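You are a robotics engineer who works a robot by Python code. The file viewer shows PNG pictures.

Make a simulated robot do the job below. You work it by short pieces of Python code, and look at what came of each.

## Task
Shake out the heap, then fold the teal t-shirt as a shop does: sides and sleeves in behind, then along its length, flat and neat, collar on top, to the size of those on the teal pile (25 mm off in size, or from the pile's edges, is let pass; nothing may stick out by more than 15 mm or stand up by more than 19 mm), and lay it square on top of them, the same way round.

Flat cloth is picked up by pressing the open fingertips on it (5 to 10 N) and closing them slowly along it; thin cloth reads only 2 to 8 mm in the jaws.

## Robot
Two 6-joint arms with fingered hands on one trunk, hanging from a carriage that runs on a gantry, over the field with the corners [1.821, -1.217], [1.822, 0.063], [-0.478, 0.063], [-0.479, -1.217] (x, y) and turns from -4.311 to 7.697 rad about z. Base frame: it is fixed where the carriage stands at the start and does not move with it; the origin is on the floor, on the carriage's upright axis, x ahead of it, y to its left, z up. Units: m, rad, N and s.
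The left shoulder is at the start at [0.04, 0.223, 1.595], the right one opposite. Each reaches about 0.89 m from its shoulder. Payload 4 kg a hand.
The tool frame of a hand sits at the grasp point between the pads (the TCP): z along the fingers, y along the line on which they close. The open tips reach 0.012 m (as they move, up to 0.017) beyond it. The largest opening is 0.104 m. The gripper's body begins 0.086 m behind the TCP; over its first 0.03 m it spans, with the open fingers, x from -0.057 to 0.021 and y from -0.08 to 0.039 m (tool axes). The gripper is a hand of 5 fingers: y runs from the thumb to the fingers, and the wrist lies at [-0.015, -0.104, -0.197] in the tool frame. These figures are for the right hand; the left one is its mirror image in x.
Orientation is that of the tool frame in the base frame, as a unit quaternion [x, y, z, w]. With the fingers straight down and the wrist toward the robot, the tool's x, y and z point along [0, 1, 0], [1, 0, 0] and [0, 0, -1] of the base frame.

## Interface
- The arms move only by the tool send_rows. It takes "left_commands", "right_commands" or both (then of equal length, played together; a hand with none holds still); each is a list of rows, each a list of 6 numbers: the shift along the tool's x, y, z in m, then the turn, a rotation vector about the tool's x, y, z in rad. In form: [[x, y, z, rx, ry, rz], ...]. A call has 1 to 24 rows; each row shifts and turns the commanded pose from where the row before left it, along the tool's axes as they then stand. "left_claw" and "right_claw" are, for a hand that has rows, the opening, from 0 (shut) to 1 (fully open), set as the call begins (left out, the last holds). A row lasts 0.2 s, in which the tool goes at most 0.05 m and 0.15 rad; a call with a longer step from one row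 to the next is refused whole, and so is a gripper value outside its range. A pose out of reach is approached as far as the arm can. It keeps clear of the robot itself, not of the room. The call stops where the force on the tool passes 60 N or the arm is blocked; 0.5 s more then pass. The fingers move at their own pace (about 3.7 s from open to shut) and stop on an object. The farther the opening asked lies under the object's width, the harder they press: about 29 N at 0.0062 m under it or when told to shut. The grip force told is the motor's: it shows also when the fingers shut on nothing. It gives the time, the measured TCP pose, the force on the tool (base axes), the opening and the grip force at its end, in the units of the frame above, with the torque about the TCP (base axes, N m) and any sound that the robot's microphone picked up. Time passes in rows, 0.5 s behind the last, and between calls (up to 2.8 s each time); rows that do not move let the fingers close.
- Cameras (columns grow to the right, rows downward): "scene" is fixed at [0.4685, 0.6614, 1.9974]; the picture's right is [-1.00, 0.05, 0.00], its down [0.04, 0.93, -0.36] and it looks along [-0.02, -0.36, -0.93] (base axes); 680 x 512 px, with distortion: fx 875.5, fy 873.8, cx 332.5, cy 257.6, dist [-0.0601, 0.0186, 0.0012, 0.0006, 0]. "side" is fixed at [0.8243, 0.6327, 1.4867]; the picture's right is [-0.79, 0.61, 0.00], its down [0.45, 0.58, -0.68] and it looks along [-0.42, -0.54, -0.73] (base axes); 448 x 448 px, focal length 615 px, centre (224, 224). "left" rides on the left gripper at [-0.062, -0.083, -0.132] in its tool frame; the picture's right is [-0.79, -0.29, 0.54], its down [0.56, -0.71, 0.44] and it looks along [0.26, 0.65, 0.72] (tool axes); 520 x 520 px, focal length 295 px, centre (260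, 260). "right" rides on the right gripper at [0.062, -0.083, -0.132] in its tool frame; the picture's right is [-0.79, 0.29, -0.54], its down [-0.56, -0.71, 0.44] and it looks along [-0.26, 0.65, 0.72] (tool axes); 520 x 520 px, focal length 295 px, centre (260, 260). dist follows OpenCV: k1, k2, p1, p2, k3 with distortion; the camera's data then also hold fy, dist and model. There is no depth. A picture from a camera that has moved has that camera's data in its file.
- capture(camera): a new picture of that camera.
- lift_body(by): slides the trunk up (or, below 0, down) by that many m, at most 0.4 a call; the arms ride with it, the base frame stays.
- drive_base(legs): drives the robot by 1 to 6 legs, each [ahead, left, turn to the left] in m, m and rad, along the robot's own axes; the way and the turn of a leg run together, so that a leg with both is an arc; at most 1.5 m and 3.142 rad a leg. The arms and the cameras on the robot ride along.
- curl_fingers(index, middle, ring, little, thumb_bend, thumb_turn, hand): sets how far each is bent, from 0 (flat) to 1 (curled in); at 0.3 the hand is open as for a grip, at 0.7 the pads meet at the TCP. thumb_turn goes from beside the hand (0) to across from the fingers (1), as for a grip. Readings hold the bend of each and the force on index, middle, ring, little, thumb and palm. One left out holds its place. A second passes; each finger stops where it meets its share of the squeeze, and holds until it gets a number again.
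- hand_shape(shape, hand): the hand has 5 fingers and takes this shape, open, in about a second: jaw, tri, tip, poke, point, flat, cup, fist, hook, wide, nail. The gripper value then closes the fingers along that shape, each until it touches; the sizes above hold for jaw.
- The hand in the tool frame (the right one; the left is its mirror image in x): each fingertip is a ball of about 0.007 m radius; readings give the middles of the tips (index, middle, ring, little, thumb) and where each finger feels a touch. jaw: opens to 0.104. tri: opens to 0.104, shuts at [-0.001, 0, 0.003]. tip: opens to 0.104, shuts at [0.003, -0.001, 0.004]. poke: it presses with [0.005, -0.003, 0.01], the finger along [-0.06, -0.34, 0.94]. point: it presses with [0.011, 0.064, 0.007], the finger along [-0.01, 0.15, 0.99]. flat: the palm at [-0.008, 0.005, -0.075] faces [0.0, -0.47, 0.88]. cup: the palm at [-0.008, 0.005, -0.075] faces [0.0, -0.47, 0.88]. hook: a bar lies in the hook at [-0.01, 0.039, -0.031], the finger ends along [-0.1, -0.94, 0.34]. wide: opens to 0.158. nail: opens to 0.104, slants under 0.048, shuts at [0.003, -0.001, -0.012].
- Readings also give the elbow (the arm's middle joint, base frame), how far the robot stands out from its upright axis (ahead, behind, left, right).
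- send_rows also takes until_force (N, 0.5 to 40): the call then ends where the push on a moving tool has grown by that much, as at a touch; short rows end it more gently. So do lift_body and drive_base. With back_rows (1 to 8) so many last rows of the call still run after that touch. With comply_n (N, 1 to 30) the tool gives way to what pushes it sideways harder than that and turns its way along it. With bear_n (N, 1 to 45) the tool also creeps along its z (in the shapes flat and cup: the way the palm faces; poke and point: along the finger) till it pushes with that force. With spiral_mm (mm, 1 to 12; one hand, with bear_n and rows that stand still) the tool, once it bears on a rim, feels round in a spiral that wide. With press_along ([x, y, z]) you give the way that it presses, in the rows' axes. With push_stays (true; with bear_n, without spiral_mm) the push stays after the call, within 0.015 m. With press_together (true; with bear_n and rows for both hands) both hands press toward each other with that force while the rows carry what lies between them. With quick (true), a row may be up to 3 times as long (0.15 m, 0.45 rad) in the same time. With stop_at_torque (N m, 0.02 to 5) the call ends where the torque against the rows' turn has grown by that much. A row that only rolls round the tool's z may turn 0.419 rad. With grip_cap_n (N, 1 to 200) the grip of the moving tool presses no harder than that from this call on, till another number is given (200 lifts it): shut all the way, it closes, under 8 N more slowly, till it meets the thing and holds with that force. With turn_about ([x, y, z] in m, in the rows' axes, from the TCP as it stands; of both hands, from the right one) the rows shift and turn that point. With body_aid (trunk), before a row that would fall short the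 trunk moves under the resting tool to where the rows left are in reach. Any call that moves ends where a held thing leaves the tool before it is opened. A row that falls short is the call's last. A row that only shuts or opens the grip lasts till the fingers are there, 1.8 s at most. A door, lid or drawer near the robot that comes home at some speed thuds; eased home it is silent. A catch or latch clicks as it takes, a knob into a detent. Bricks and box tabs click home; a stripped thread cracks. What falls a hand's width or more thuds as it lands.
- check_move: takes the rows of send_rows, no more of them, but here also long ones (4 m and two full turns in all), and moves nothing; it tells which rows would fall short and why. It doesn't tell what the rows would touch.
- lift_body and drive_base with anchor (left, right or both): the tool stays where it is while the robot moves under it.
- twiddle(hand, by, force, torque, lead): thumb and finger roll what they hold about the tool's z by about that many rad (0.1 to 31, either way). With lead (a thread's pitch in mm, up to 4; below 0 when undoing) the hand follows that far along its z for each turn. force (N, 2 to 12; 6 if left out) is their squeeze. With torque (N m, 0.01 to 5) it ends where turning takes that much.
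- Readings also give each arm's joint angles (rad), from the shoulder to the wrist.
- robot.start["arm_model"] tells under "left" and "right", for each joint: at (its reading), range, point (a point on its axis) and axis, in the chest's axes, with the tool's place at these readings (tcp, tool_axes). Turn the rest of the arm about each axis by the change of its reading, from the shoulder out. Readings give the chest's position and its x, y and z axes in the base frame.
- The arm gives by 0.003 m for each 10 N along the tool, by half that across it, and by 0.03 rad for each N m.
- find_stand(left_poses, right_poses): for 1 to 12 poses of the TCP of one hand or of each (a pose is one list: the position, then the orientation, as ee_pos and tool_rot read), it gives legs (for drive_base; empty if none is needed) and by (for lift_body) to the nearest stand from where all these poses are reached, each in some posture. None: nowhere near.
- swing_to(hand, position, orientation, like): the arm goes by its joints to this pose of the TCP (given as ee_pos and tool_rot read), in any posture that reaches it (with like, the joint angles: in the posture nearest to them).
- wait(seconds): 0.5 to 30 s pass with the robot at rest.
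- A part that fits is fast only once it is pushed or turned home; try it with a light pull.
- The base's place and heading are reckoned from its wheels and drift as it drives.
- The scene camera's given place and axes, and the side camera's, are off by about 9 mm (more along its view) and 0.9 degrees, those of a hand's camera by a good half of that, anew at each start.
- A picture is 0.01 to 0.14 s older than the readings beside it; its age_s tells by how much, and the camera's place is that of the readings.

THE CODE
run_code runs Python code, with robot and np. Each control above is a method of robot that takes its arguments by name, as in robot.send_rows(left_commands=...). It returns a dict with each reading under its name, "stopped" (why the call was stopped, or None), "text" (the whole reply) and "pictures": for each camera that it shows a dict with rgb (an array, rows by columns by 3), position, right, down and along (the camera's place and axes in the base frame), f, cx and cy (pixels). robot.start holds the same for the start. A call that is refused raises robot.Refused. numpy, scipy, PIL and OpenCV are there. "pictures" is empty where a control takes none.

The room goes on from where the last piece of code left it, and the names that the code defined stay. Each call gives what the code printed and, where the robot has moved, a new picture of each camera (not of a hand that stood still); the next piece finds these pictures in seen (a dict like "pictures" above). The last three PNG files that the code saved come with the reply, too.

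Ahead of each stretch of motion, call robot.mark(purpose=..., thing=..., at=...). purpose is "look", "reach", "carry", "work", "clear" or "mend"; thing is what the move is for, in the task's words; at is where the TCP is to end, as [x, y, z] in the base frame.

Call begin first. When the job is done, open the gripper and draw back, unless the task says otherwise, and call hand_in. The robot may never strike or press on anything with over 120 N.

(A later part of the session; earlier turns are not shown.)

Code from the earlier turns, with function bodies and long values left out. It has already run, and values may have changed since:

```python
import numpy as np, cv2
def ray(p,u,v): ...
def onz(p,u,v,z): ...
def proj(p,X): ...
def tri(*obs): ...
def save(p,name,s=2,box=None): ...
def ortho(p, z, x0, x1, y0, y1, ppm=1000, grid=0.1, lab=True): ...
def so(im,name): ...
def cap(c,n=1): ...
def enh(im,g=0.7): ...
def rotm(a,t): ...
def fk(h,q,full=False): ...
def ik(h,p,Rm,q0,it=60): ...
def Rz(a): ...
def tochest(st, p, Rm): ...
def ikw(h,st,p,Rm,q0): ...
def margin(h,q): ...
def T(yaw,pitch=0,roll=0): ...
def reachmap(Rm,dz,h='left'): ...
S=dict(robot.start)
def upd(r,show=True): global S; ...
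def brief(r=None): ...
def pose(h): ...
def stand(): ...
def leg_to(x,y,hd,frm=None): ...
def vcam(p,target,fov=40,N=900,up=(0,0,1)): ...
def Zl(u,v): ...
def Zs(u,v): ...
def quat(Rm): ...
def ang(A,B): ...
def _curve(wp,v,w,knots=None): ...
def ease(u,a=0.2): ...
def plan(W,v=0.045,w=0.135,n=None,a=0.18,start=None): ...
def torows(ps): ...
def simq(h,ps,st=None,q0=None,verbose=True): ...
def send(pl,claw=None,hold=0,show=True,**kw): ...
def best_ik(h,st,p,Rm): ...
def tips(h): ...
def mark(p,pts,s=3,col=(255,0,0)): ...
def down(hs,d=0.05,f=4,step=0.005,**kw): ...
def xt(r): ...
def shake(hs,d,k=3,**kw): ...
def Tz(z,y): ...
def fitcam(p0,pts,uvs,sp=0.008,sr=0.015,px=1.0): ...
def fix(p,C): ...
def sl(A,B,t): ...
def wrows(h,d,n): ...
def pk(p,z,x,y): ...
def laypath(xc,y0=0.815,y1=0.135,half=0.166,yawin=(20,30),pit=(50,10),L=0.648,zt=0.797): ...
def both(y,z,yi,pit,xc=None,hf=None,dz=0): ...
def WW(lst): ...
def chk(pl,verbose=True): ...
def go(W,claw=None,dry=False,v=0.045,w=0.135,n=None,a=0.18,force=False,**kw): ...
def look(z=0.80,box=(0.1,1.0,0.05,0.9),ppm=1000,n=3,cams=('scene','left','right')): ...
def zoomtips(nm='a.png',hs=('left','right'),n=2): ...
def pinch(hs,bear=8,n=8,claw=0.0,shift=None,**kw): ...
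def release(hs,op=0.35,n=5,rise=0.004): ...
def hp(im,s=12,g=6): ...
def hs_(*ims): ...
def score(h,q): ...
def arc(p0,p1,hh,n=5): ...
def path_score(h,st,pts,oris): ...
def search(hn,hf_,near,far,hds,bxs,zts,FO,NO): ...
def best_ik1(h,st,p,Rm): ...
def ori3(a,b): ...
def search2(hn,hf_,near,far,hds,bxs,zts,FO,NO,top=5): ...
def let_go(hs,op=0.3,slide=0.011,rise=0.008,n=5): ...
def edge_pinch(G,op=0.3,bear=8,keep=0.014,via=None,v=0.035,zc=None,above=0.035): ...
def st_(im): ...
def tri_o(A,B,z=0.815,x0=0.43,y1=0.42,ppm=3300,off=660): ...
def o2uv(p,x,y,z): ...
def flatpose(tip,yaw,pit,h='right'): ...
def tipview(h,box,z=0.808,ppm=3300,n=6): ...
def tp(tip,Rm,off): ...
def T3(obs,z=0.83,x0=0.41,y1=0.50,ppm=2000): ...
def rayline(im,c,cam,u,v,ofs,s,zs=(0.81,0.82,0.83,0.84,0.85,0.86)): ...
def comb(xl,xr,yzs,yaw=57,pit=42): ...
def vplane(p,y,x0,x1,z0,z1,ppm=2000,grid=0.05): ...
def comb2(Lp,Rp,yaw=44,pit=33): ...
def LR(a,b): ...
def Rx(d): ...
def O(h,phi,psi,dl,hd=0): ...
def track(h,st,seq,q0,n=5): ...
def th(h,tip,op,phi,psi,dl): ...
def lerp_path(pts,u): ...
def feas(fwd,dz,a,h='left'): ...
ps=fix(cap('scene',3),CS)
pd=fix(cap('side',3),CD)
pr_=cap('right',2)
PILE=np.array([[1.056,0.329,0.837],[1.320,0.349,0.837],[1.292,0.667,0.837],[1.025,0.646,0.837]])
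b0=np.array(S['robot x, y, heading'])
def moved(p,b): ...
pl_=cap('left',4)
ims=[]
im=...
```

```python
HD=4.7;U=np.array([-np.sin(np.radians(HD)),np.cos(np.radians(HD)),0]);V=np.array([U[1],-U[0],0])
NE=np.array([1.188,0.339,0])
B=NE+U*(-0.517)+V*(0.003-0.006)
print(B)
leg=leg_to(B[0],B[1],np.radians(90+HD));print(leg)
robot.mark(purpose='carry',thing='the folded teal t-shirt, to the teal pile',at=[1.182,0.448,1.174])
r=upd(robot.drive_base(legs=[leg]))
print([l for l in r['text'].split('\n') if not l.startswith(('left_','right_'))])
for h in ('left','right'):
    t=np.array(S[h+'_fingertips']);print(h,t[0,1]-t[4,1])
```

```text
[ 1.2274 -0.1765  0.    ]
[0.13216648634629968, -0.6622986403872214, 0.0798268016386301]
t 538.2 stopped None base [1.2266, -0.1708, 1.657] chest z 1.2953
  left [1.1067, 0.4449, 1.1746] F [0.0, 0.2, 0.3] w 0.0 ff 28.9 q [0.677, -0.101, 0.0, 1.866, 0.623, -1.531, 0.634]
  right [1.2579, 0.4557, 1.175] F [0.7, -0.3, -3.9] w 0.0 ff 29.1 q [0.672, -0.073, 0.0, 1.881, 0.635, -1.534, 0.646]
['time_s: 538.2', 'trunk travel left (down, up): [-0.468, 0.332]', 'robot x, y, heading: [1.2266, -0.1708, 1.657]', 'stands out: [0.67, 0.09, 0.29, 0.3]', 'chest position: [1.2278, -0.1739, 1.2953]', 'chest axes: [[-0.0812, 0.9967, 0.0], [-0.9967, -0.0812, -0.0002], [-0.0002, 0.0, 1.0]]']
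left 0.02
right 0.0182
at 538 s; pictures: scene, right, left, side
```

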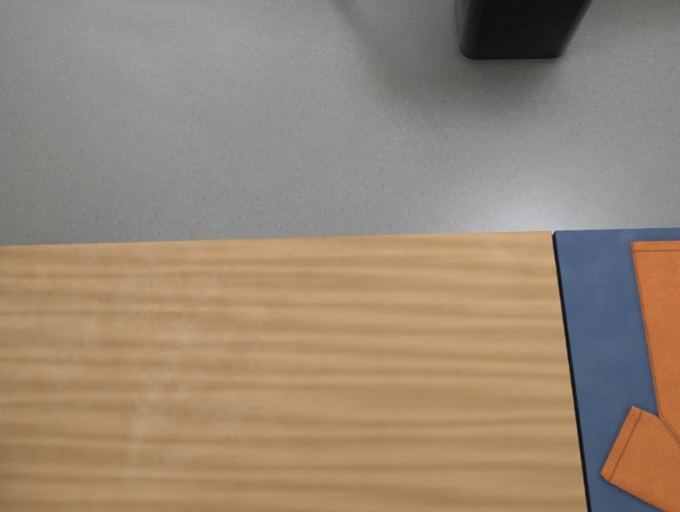

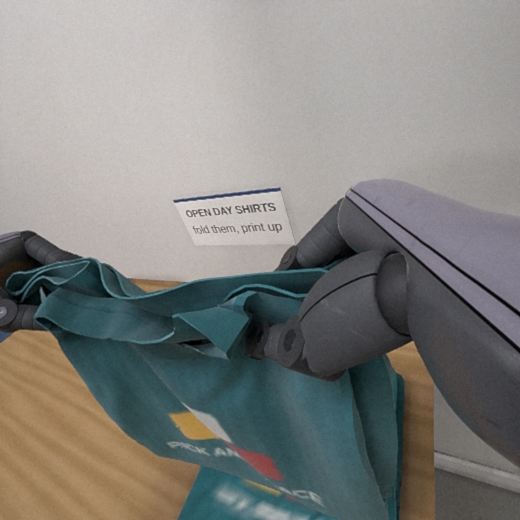

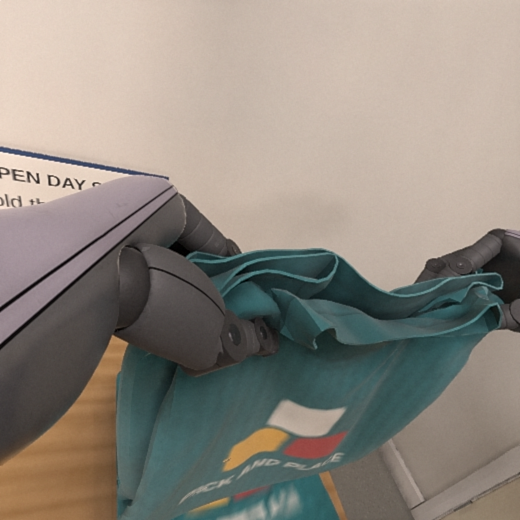

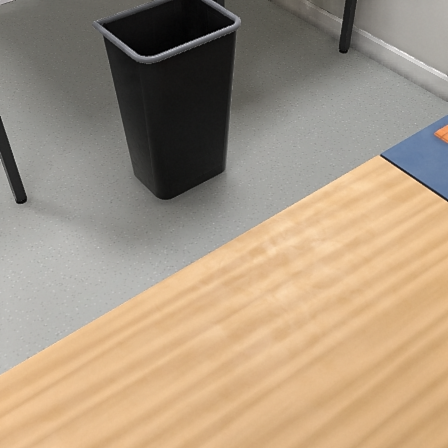

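```python
def over(p,box=None,sc=2,P=None,zs=(0.837,),g=0.75):
    P=PILE if P is None else P
    box=box or (0,0,520,520)
    im=cv2.resize(enh(p['rgb'],g)[box[1]:box[3],box[0]:box[2]],None,fx=sc,fy=sc,interpolation=cv2.INTER_CUBIC)
    for z,c in zip(zs,((255,0,0),(0,0,255),(255,255,0))):
        Pz=P.copy();Pz[:,2]=z
        E=np.vstack([np.linspace(Pz[i],Pz[(i+1)%4],25) for i in range(4)]);uv=proj(p,E);dep=(E-p['position'])@p['along']
        for (u,v),d in zip(uv,dep):
            if d>0.02 and abs(u)<3000 and abs(v)<3000:cv2.circle(im,(int((u-box[0]+.5)*sc),int((v-box[1]+.5)*sc)),2,c,-1)
    return im
pl_=cap('left',3);pr_=cap('right',3)
so(over(pl_,(80,320,400,520),4),'a.png');so(over(pr_,(140,320,460,520),4),'b.png')
```

```text
at 544 s; pictures: a.png, b.png
```

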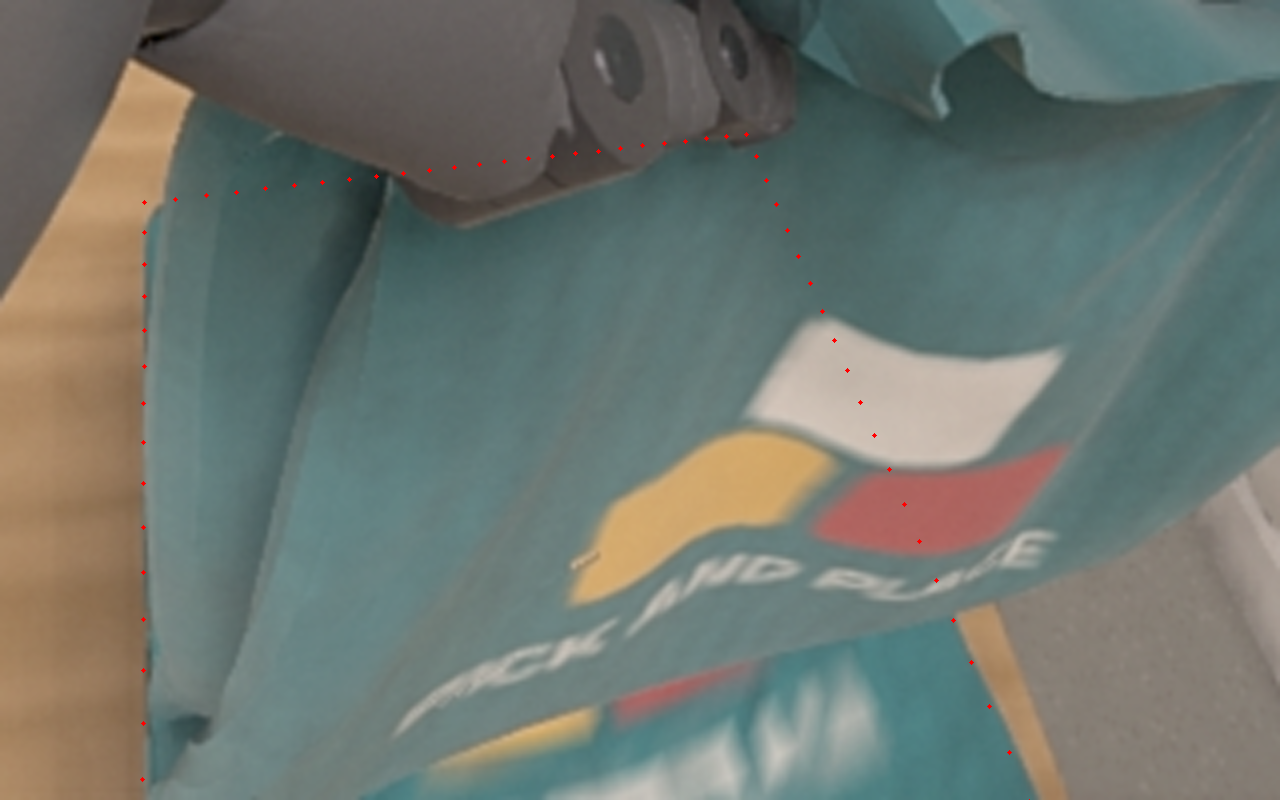

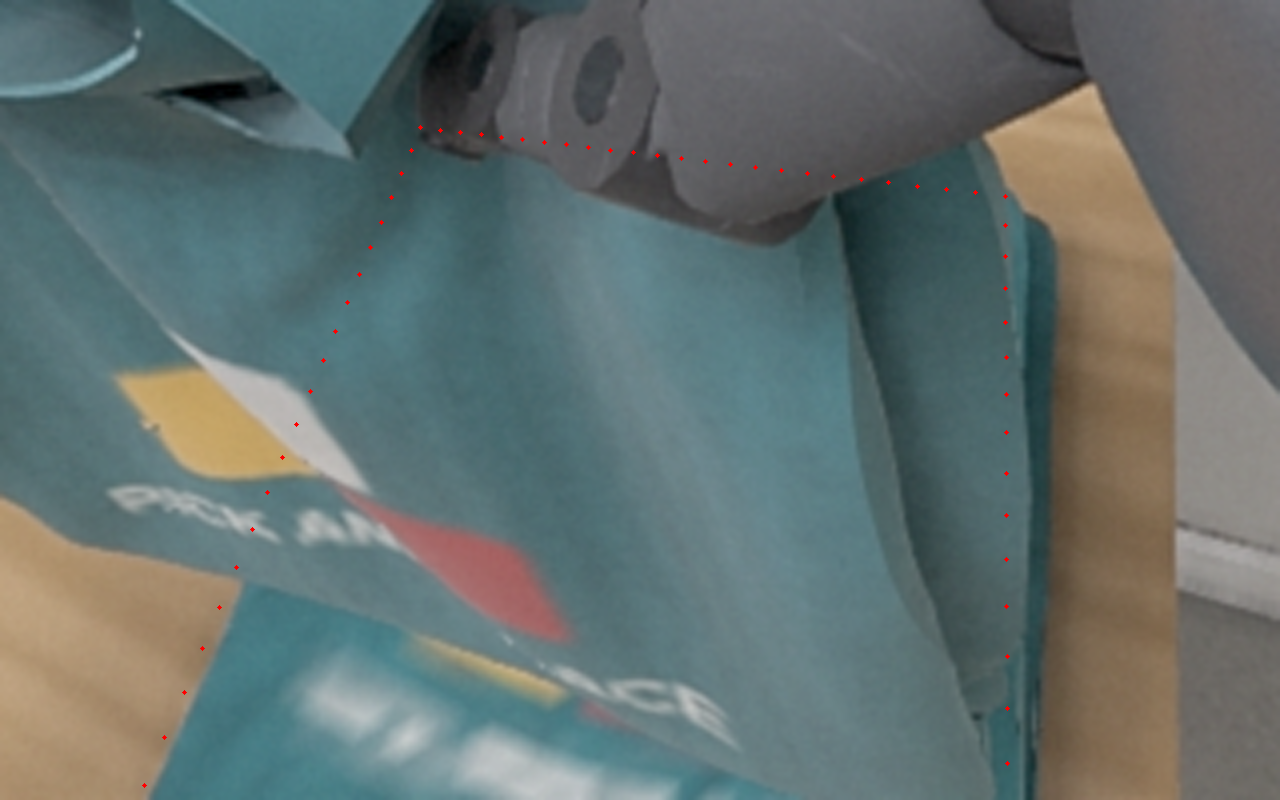

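```python
def pp(s,v,z): return NE+U*s+V*v+np.array([0,0,z])
def sv(p): d=np.array(p)-NE;return np.array([d@U,d@V,p[2]])
HW=0.0758;V0=0.006
def both(s,z,phi,psi=35,dl=0,hw=None,v0=None):
    hw=HW if hw is None else hw;v0=V0 if v0 is None else v0
    return {h:(pp(s,v0+sg*hw,z),O(h,phi,psi,dl,HD)) for h,sg in(('left',-1),('right',1))}
def WW(*L): return {h:[l[h] for l in L] for h in ('left','right')}
print(sv(pose('left')[0]),sv(pose('right')[0]))
W=WW(both(0.03,1.16,84,34),both(-0.015,1.126,86,33))
pl=go(W,dry=True,v=0.014,w=0.08,a=0.35)
# rest of the lay, simulated
W2=WW(both(-0.013,1.107,88,33),both(0.014,1.086,94,33),both(0.062,1.058,104,34),both(0.127,1.010,116),both(0.19,0.957,124))
pl2=plan(W2,0.016,0.08,start={h:pl[h][-1] for h in pl})
for h in pl2:
    q=simq(h,pl[h],verbose=False)[3];simq(h,pl2[h],q0=q)
```

```text
[ 0.1122 -0.0723  1.1746] [0.1106 0.0792 1.175 ]
left rows 15 err 0.0002 margin 0.21 maxdq 0.05 q_end [ 0.33 -0.19  0.    2.3   0.59 -1.69  0.68]
right rows 15 err 0.0002 margin 0.19 maxdq 0.05 q_end [ 0.32 -0.07  0.    2.32  0.68 -1.64  0.75]
left rows 22 err 0.0007 margin 0.21 maxdq 0.17 q_end [ 1.19 -0.05  0.    0.31  0.73 -1.24  0.48]
right rows 22 err 0.0001 margin 0.19 maxdq 0.16 q_end [ 1.14 -0.02  0.    0.41  0.73 -1.29  0.49]
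at 548 s; pictures: scene, side
```

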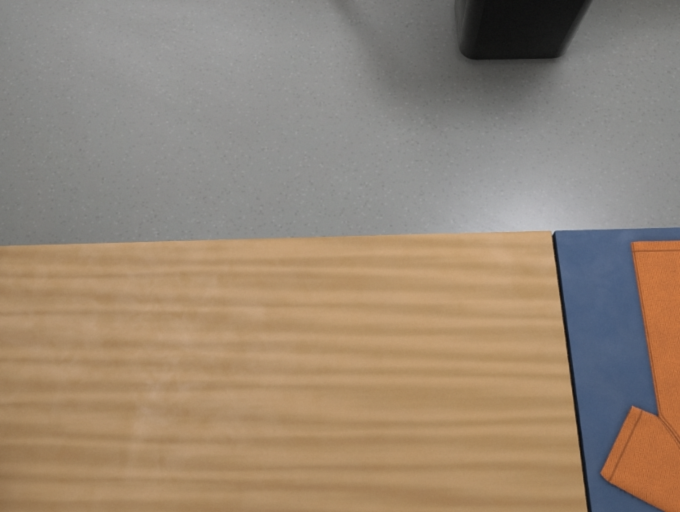

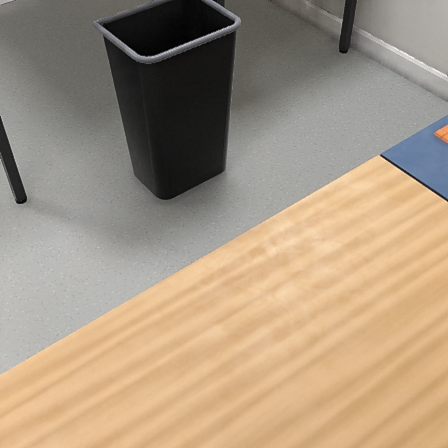

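```python
W=WW(both(0.03,1.16,84,33),both(-0.015,1.126,86,31))
robot.mark(purpose='carry',thing='the folded teal t-shirt, onto the teal pile',at=pp(-0.015,V0,1.126).tolist())
r=go(W,v=0.014,w=0.08,a=0.35)
```

```text
left rows 15 err 0.0002 margin 0.21 maxdq 0.05 q_end [ 0.32 -0.16  0.    2.3   0.63 -1.65  0.71]
right rows 15 err 0.0002 margin 0.20 maxdq 0.05 q_end [ 0.3  -0.04  0.    2.32  0.72 -1.6   0.78]
  >> ["left joints allow a turn about the tool's z of: [2.443, 0.0]", "right joints allow a turn about the tool's z of: [0.524, -2.443]"]
t 552.3 stopped None base [1.2269, -0.1708, 1.657] chest z 1.2952
  left [1.1193, 0.3175, 1.1251] F [-0.2, -0.1, 0.1] w 0.0 ff 29.1 q [0.314, -0.147, 0.0, 2.309, 0.642, -1.646, 0.714]
  right [1.2713, 0.3308, 1.1254] F [0.6, -0.6, -3.9] w 0.0 ff 29.4 q [0.309, -0.045, 0.0, 2.311, 0.723, -1.6, 0.768]
at 553 s; pictures: scene, right, left, side
```

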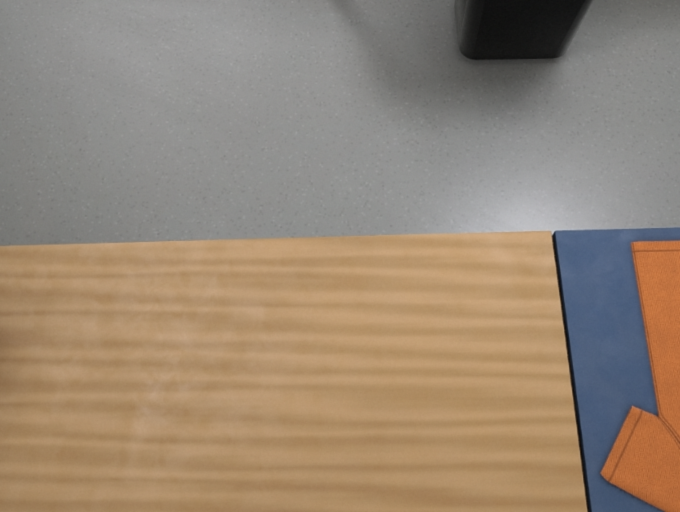

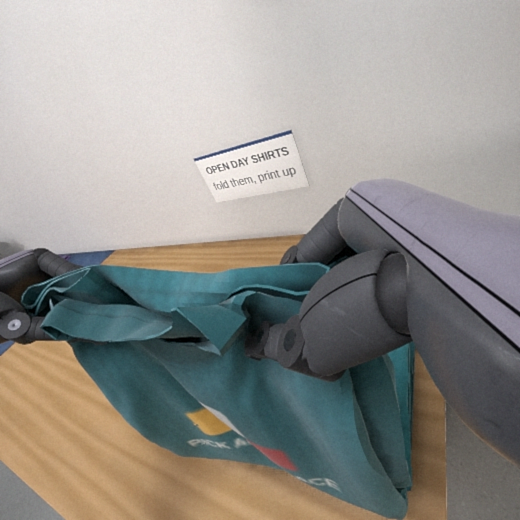

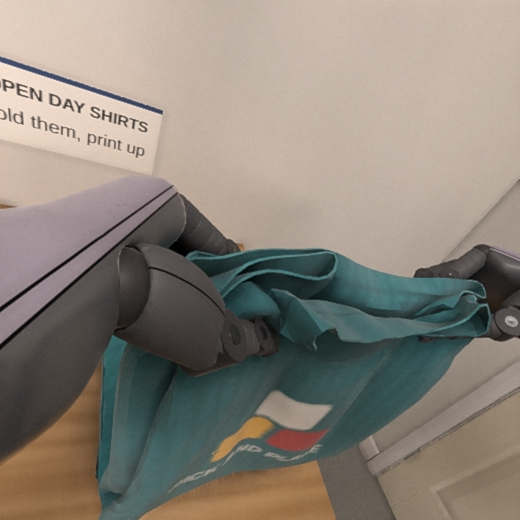

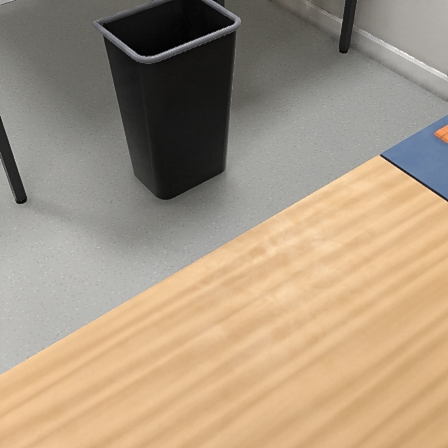

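```python
pl_=cap('left',3);pr_=cap('right',3)
so(over(pl_,(80,320,480,520),3.5,zs=(0.837,0.801)),'a.png');so(over(pr_,(60,320,460,520),3.5,zs=(0.837,0.801)),'b.png')
```

```text
at 558 s; pictures: a.png, b.png
```

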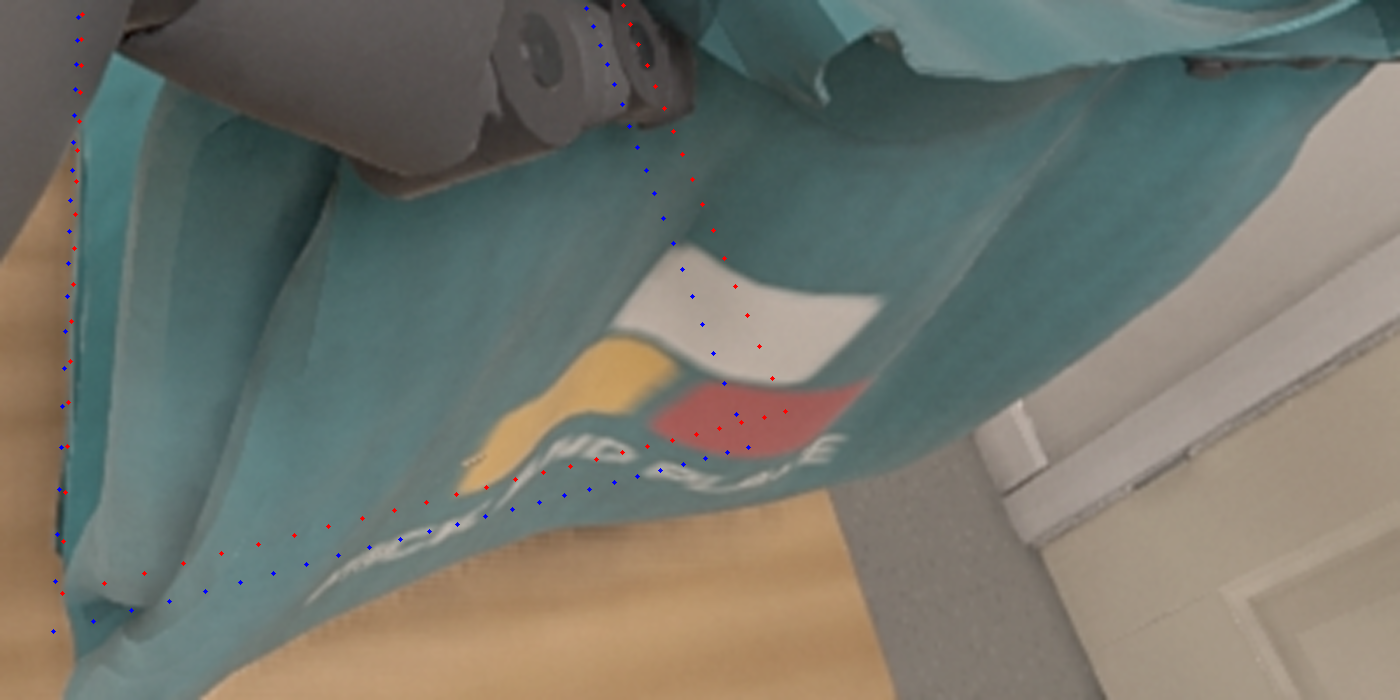

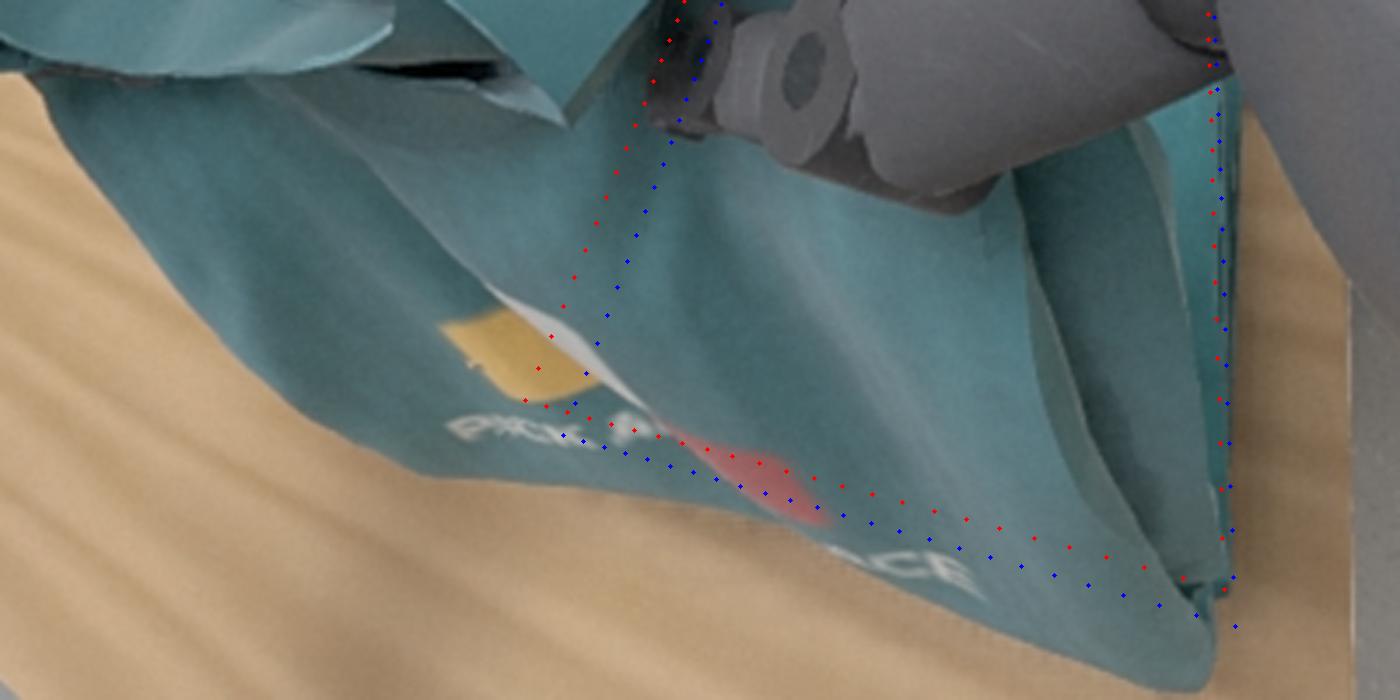

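```python
W2=WW(both(-0.005,1.106,88,32),both(0.018,1.085,94,34),both(0.064,1.056,104,36),both(0.127,1.008,116,36),both(0.165,0.975,122,36))
pl=go(W2,dry=True,v=0.014,w=0.08,a=0.25)
r=go(W2,v=0.014,w=0.08,a=0.25)
```

```text
left rows 22 err 0.0001 margin 0.21 maxdq 0.10 q_end [ 0.91 -0.07  0.    0.92  0.65 -1.48  0.66]
right rows 22 err 0.0002 margin 0.20 maxdq 0.10 q_end [ 0.9  -0.03  0.    0.94  0.68 -1.5   0.66]
left rows 22 err 0.0001 margin 0.21 maxdq 0.10 q_end [ 0.91 -0.07  0.    0.92  0.65 -1.48  0.66]
right rows 22 err 0.0002 margin 0.20 maxdq 0.10 q_end [ 0.9  -0.03  0.    0.94  0.68 -1.5   0.66]
  >> ["left joints allow a turn about the tool's z of: [0.873, -0.698]", "right joints allow a turn about the tool's z of: [0.524, -0.873]"]
t 564.1 stopped None base [1.2269, -0.1708, 1.657] chest z 1.2952
  left [1.1042, 0.4981, 0.9753] F [-0.4, -0.2, 0.6] w 0.0 ff 29.5 q [0.897, -0.061, 0.0, 0.941, 0.651, -1.48, 0.672]
  right [1.2552, 0.5104, 0.9759] F [1.1, -0.3, -4.2] w 0.0 ff 29.2 q [0.899, -0.035, 0.0, 0.942, 0.675, -1.491, 0.654]
at 564 s; pictures: scene, right, left, side
```

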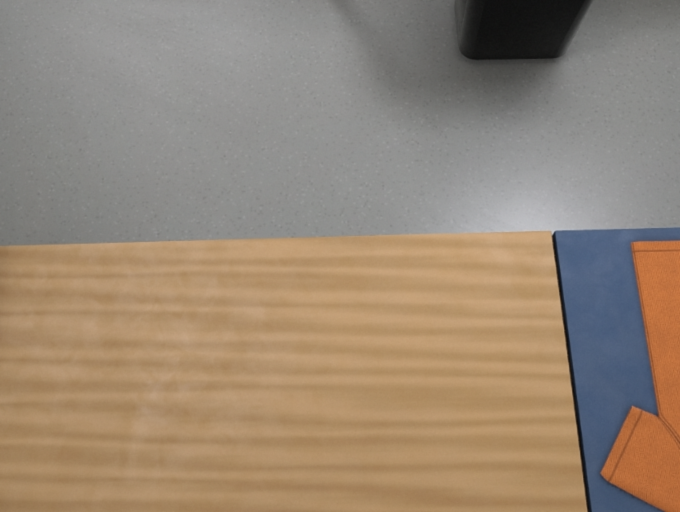

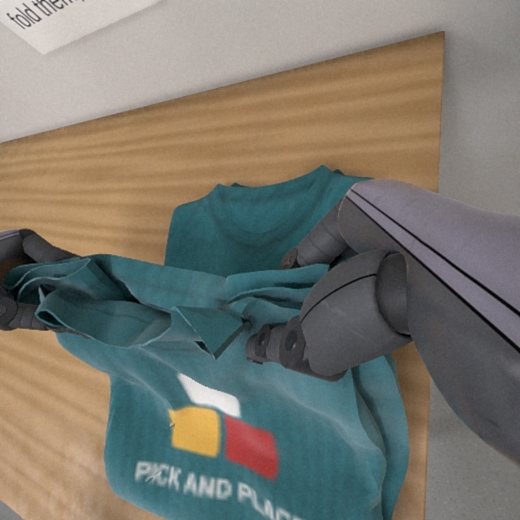

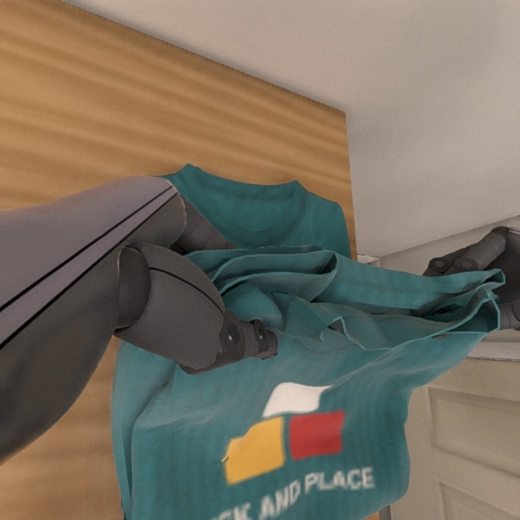

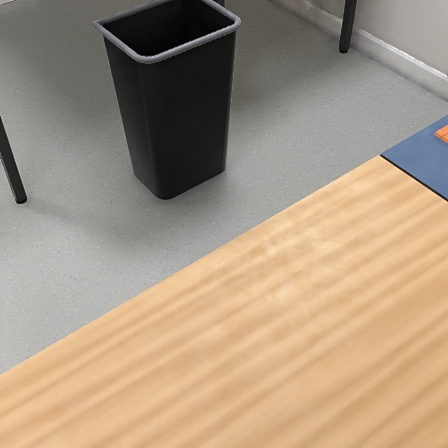

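```python
def topile(p):
    Rr=Rz(-np.radians(HD));q=dict(p);q['position']=Rr@(np.array(p['position'])-NE)
    for k in('right','down','along'):q[k]=Rr@np.array(p[k])
    return q
def po(p,z,ppm=1600,box=(-0.2,0.2,-0.07,0.41),g=0.75):
    q=topile(p);q['rgb']=enh(p['rgb'],g)
    im=ortho(q,z,*box,ppm=ppm,grid=0.05)
    Pq=(Rz(-np.radians(HD))@(PILE-NE).T).T
    pts=np.array([[(x-box[0])*ppm,(box[3]-y)*ppm] for x,y,_ in Pq]).round().astype(np.int32)
    cv2.polylines(im,[pts],True,(255,60,60),1)
    return im
pl_=cap('left',3);pr_=cap('right',3);A1=(pl_,pr_)
so(np.hstack([po(pl_,0.837),po(pr_,0.837)]),'a.png')
so(np.hstack([po(pl_,0.862),po(pr_,0.862)]),'b.png')
print(topile(pl_)['position'],topile(pr_)['position'])
```

```text
[-0.142   0.1621  1.128 ] [0.1529 0.1621 1.1282]
at 568 s; pictures: a.png, b.png
```

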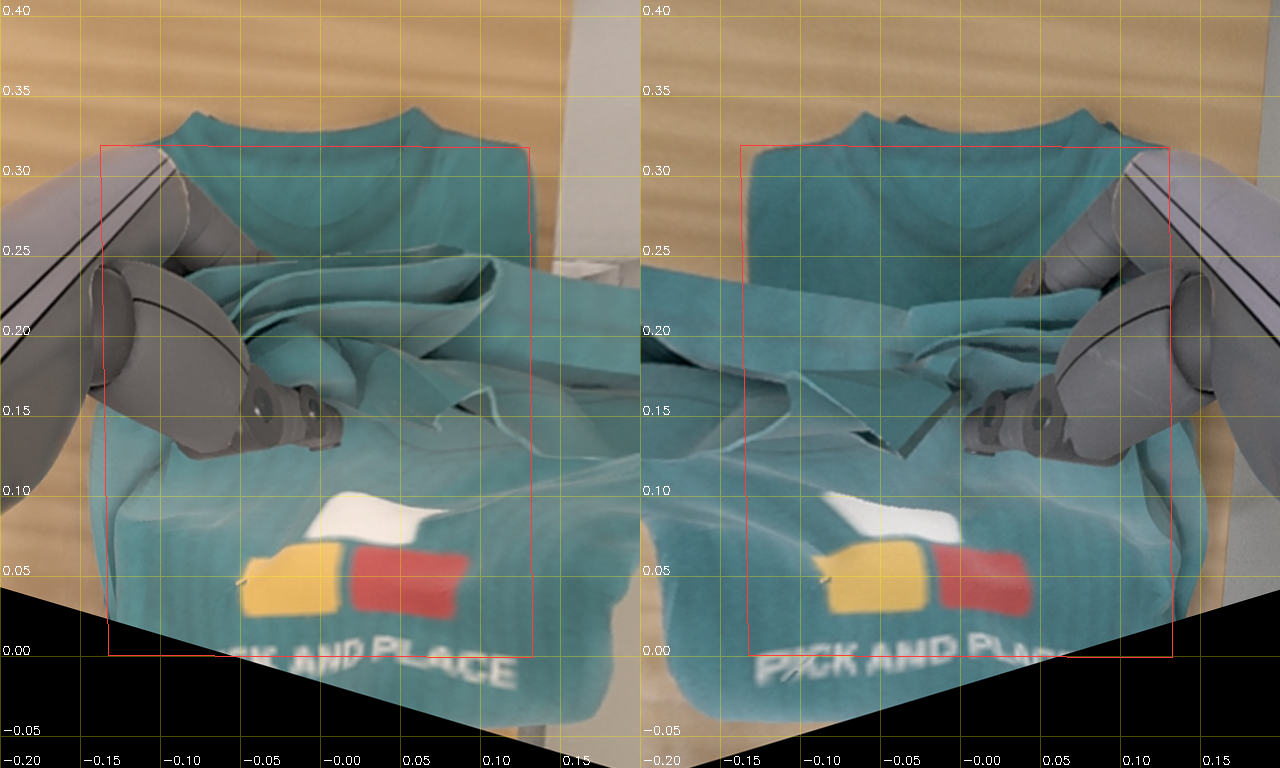

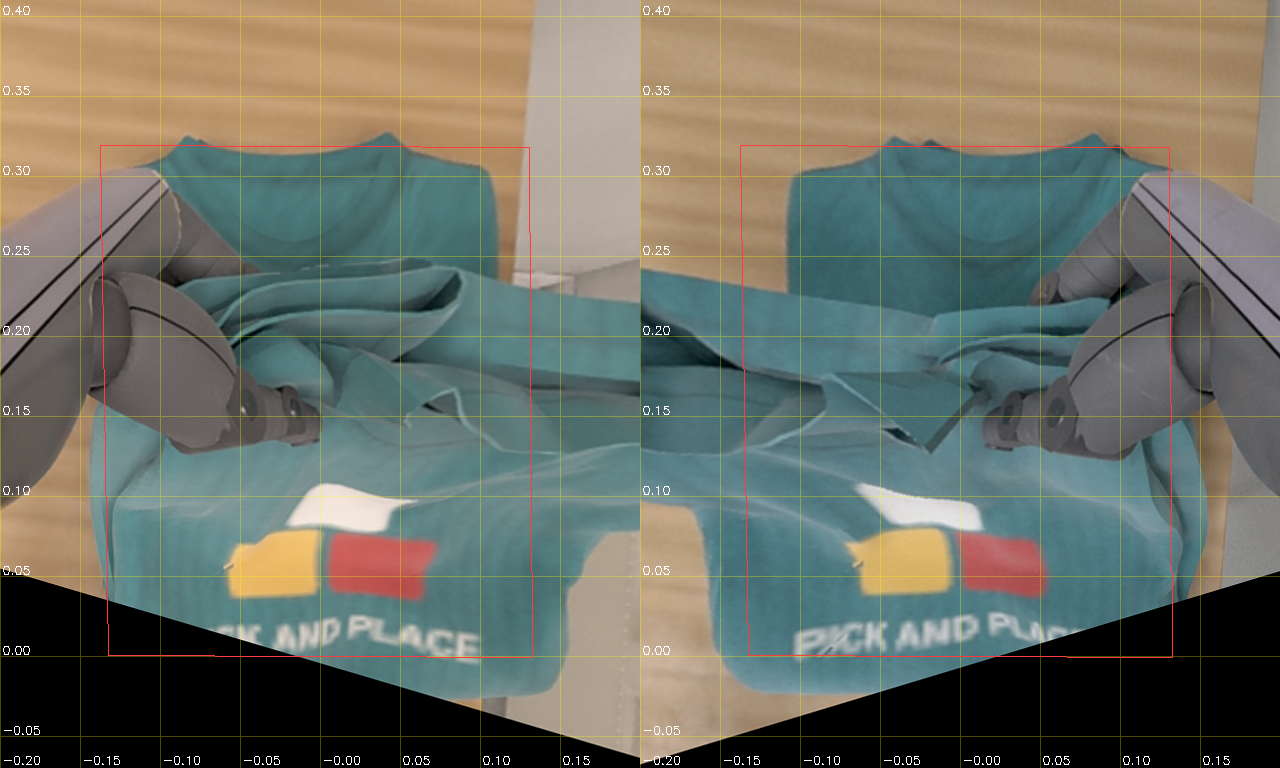

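```python
st=stand()
st2=(st[0]+U[0]*0.22,st[1]+U[1]*0.22,st[2],st[3])
def simseq(st_,Ls,q0=None,n=4):
    out={}
    for h in ('left','right'):
        q=np.array(S[h+'_joint angles']) if q0 is None else q0[h];ss=[]
        for L in Ls:
            q,e=ikw(h,st_,*L[h],q);ss.append(round(score(h,q),2) if e<1e-3 else -1)
        out[h]=q;print(h,ss,q.round(2))
    return out
cur={h:pose(h) for h in('left','right')}
q0=None
for d in (0.07,0.14,0.22):
    q0=simseq((st[0]+U[0]*d,st[1]+U[1]*d,st[2],st[3]),[cur],q0)
q1=simseq(st2,[both(0.21,0.94,132,36),both(0.25,0.905,143,36),both(0.272,0.89,152,36),both(0.30,0.895,150,36),both(0.33,0.90,145,36),both(0.36,0.91,135,34),both(0.37,0.95,128,30,hw=0.1),both(0.34,1.0,125,30,hw=0.14)],q0)
print(st2)
```

```text
left [np.float64(0.24)] [ 0.64 -0.09  0.    1.41  0.62 -1.66  0.79]
right [np.float64(0.29)] [ 0.63 -0.04  0.    1.43  0.67 -1.67  0.79]
left [np.float64(0.04)] [ 0.44 -0.11  0.    1.75  0.61 -1.78  0.85]
right [np.float64(0.1)] [ 0.43 -0.05  0.    1.76  0.67 -1.78  0.87]
left [np.float64(-0.01)] [ 0.24 -0.16  0.    2.05  0.58 -1.89  0.88]
right [np.float64(0.08)] [ 0.23 -0.07  0.    2.07  0.66 -1.87  0.92]
left [np.float64(0.04), np.float64(0.07), np.float64(0.23), np.float64(0.27), np.float64(0.18), np.float64(0.25), np.float64(0.33), np.float64(0.36)] [ 0.73  0.09  0.    1.3   0.85 -1.65  0.85]
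right [np.float64(0.1), np.float64(0.12), np.float64(0.21), np.float64(0.3), np.float64(0.21), np.float64(0.28), np.float64(0.37), np.float64(0.35)] [ 0.73  0.13  0.    1.3   0.89 -1.65  0.84]
(np.float64(1.209873528101391), np.float64(0.04526022509996808), 1.657, 1.2952)
at 568 s; pictures: none, as the robot has not moved
```

```python
q0=None
for d in (0.07,0.14,0.2):
    q0=simseq((st[0]+U[0]*d,st[1]+U[1]*d,st[2],st[3]),[cur],q0)
st2=(st[0]+U[0]*0.2,st[1]+U[1]*0.2,st[2],st[3])
q1=simseq(st2,[both(0.21,0.94,132,36),both(0.25,0.905,143,36),both(0.272,0.89,150,36),both(0.30,0.895,146,36),both(0.33,0.905,140,35),both(0.355,0.92,132,33),both(0.365,0.96,126,30,hw=0.1),both(0.34,1.0,125,30,hw=0.14)],q0)
r=upd(robot.drive_base(legs=[[0.2,0,0]],anchor='both'))
print([l for l in r['text'].split('\n') if not l.startswith(('left_','right_'))])
print(sv(pose('left')[0]),sv(pose('right')[0]))
```

```text
left [np.float64(0.24)] [ 0.64 -0.09  0.    1.41  0.62 -1.66  0.79]
right [np.float64(0.29)] [ 0.63 -0.04  0.    1.43  0.67 -1.67  0.79]
left [np.float64(0.04)] [ 0.44 -0.11  0.    1.75  0.61 -1.78  0.85]
right [np.float64(0.1)] [ 0.43 -0.05  0.    1.76  0.67 -1.78  0.87]
left [np.float64(0.01)] [ 0.29 -0.14  0.    1.98  0.59 -1.87  0.88]
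right [np.float64(0.08)] [ 0.28 -0.07  0.    2.    0.67 -1.85  0.91]
left [np.float64(0.05), np.float64(0.23), np.float64(0.27), np.float64(0.27), np.float64(0.08), np.float64(0.2), np.float64(0.33), np.float64(0.39)] [ 0.8   0.08  0.    1.17  0.84 -1.61  0.8 ]
right [np.float64(0.11), np.float64(0.22), np.float64(0.28), np.float64(0.3), np.float64(0.14), np.float64(0.23), np.float64(0.37), np.float64(0.39)] [ 0.8   0.12  0.    1.17  0.88 -1.62  0.79]
t 572.3 stopped None base [1.211, 0.0249, 1.653] chest z 1.2952
  left [1.1042, 0.4984, 0.9754] F [-0.6, -0.3, 0.8] w 0.0 ff 28.5 q [0.283, -0.134, 0.0, 1.99, 0.595, -1.868, 0.885]
  right [1.2552, 0.5108, 0.9757] F [0.4, -0.9, -3.9] w 0.0 ff 28.7 q [0.281, -0.075, 0.0, 1.997, 0.66, -1.855, 0.902]
['time_s: 572.3', 'trunk travel left (down, up): [-0.468, 0.332]', 'robot x, y, heading: [1.211, 0.0249, 1.653]', 'stands out: [0.55, 0.09, 0.29, 0.3]', 'chest position: [1.2116, 0.0264, 1.2952]', 'chest axes: [[-0.0813, 0.9967, -0.0001], [-0.9967, -0.0813, 0.0], [0.0, 0.0002, 1.0]]']
[ 0.1657 -0.0705  0.9754] [0.1657 0.0811 0.9757]
at 573 s; pictures: scene, side
```

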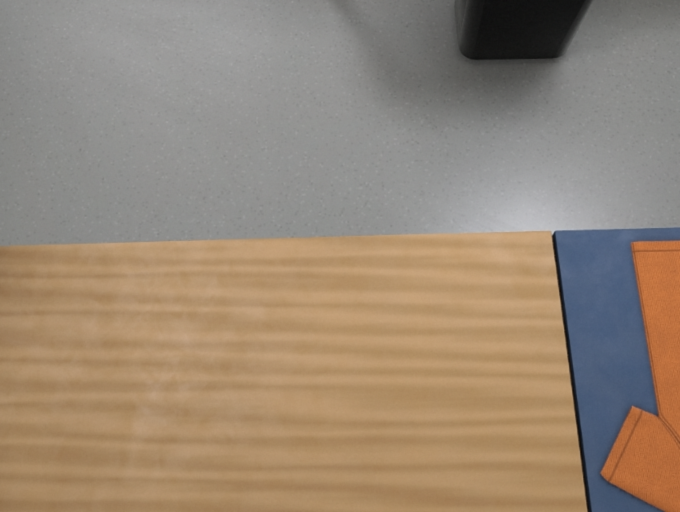

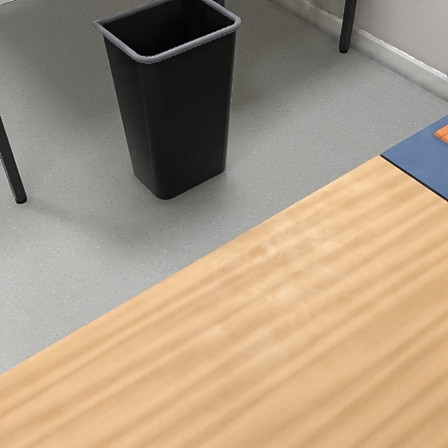

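```python
V0=0.003
W3=WW(both(0.21,0.938,132,36,v0=0.0045),both(0.243,0.91,141,36),both(0.262,0.894,148,36))
robot.mark(purpose='carry',thing='the folded teal t-shirt, onto the teal pile',at=pp(0.262,V0,0.894).tolist())
r=go(W3,v=0.013,w=0.07,a=0.25)
```

```text
left rows 13 err 0.0001 margin 0.14 maxdq 0.13 q_end [ 0.72 -0.06  0.    1.01  0.68 -1.75  0.89]
right rows 13 err 0.0001 margin 0.15 maxdq 0.13 q_end [ 0.72 -0.04  0.    1.01  0.69 -1.76  0.88]
  >> ["left joints allow a turn about the tool's z of: [1.222, -0.524]", "right joints allow a turn about the tool's z of: [0.524, -1.222]"]
t 577.0 stopped None base [1.211, 0.025, 1.653] chest z 1.2952
  left [1.0945, 0.5938, 0.8938] F [-0.4, -0.5, 0.1] w 0.0 ff 28.9 q [0.724, -0.059, 0.0, 1.009, 0.672, -1.754, 0.89]
  right [1.2449, 0.6067, 0.894] F [0.9, -1.1, -4.1] w 0.0 ff 29.2 q [0.728, -0.04, 0.0, 1.004, 0.691, -1.758, 0.876]
at 577 s; pictures: scene, right, left, side
```

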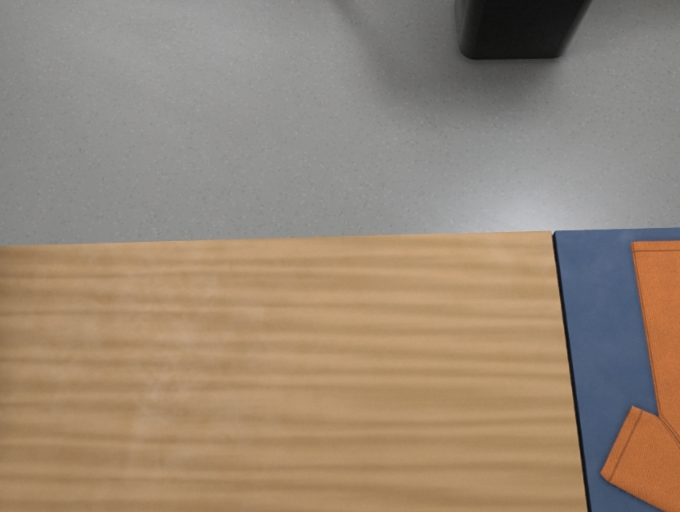

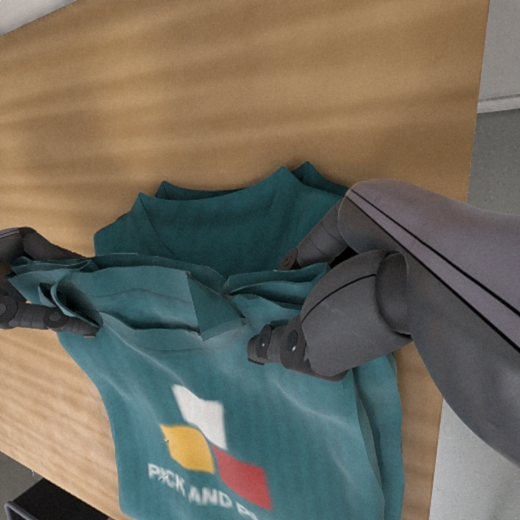

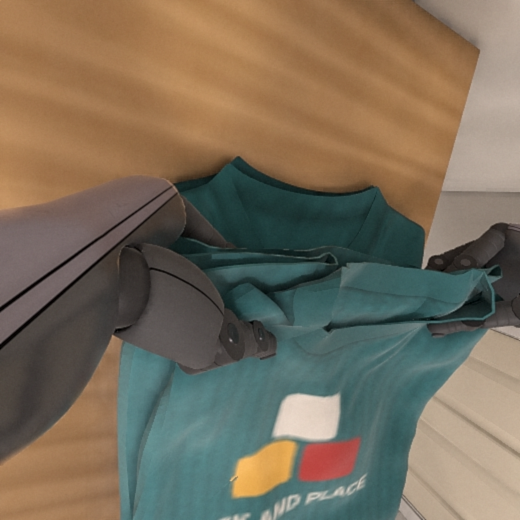

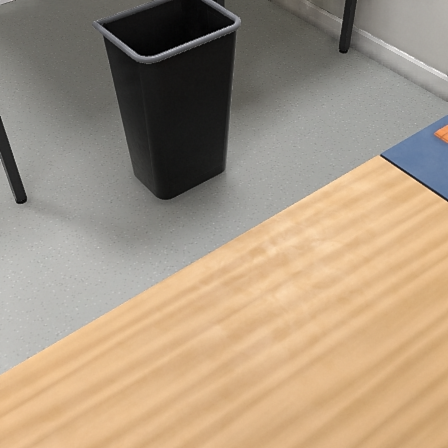

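```python
pl_=cap('left',3);pr_=cap('right',3);A2=(pl_,pr_)
so(np.hstack([po(pl_,0.862),po(pr_,0.862)]),'a.png')
so(np.hstack([over(pl_,sc=1.5),over(pr_,sc=1.5)]),'b.png')
print(topile(pl_)['position'],topile(pr_)['position'])
```

```text
[-0.1432  0.3258  1.0324] [0.1502 0.3267 1.0321]
at 578 s; pictures: a.png, b.png
```

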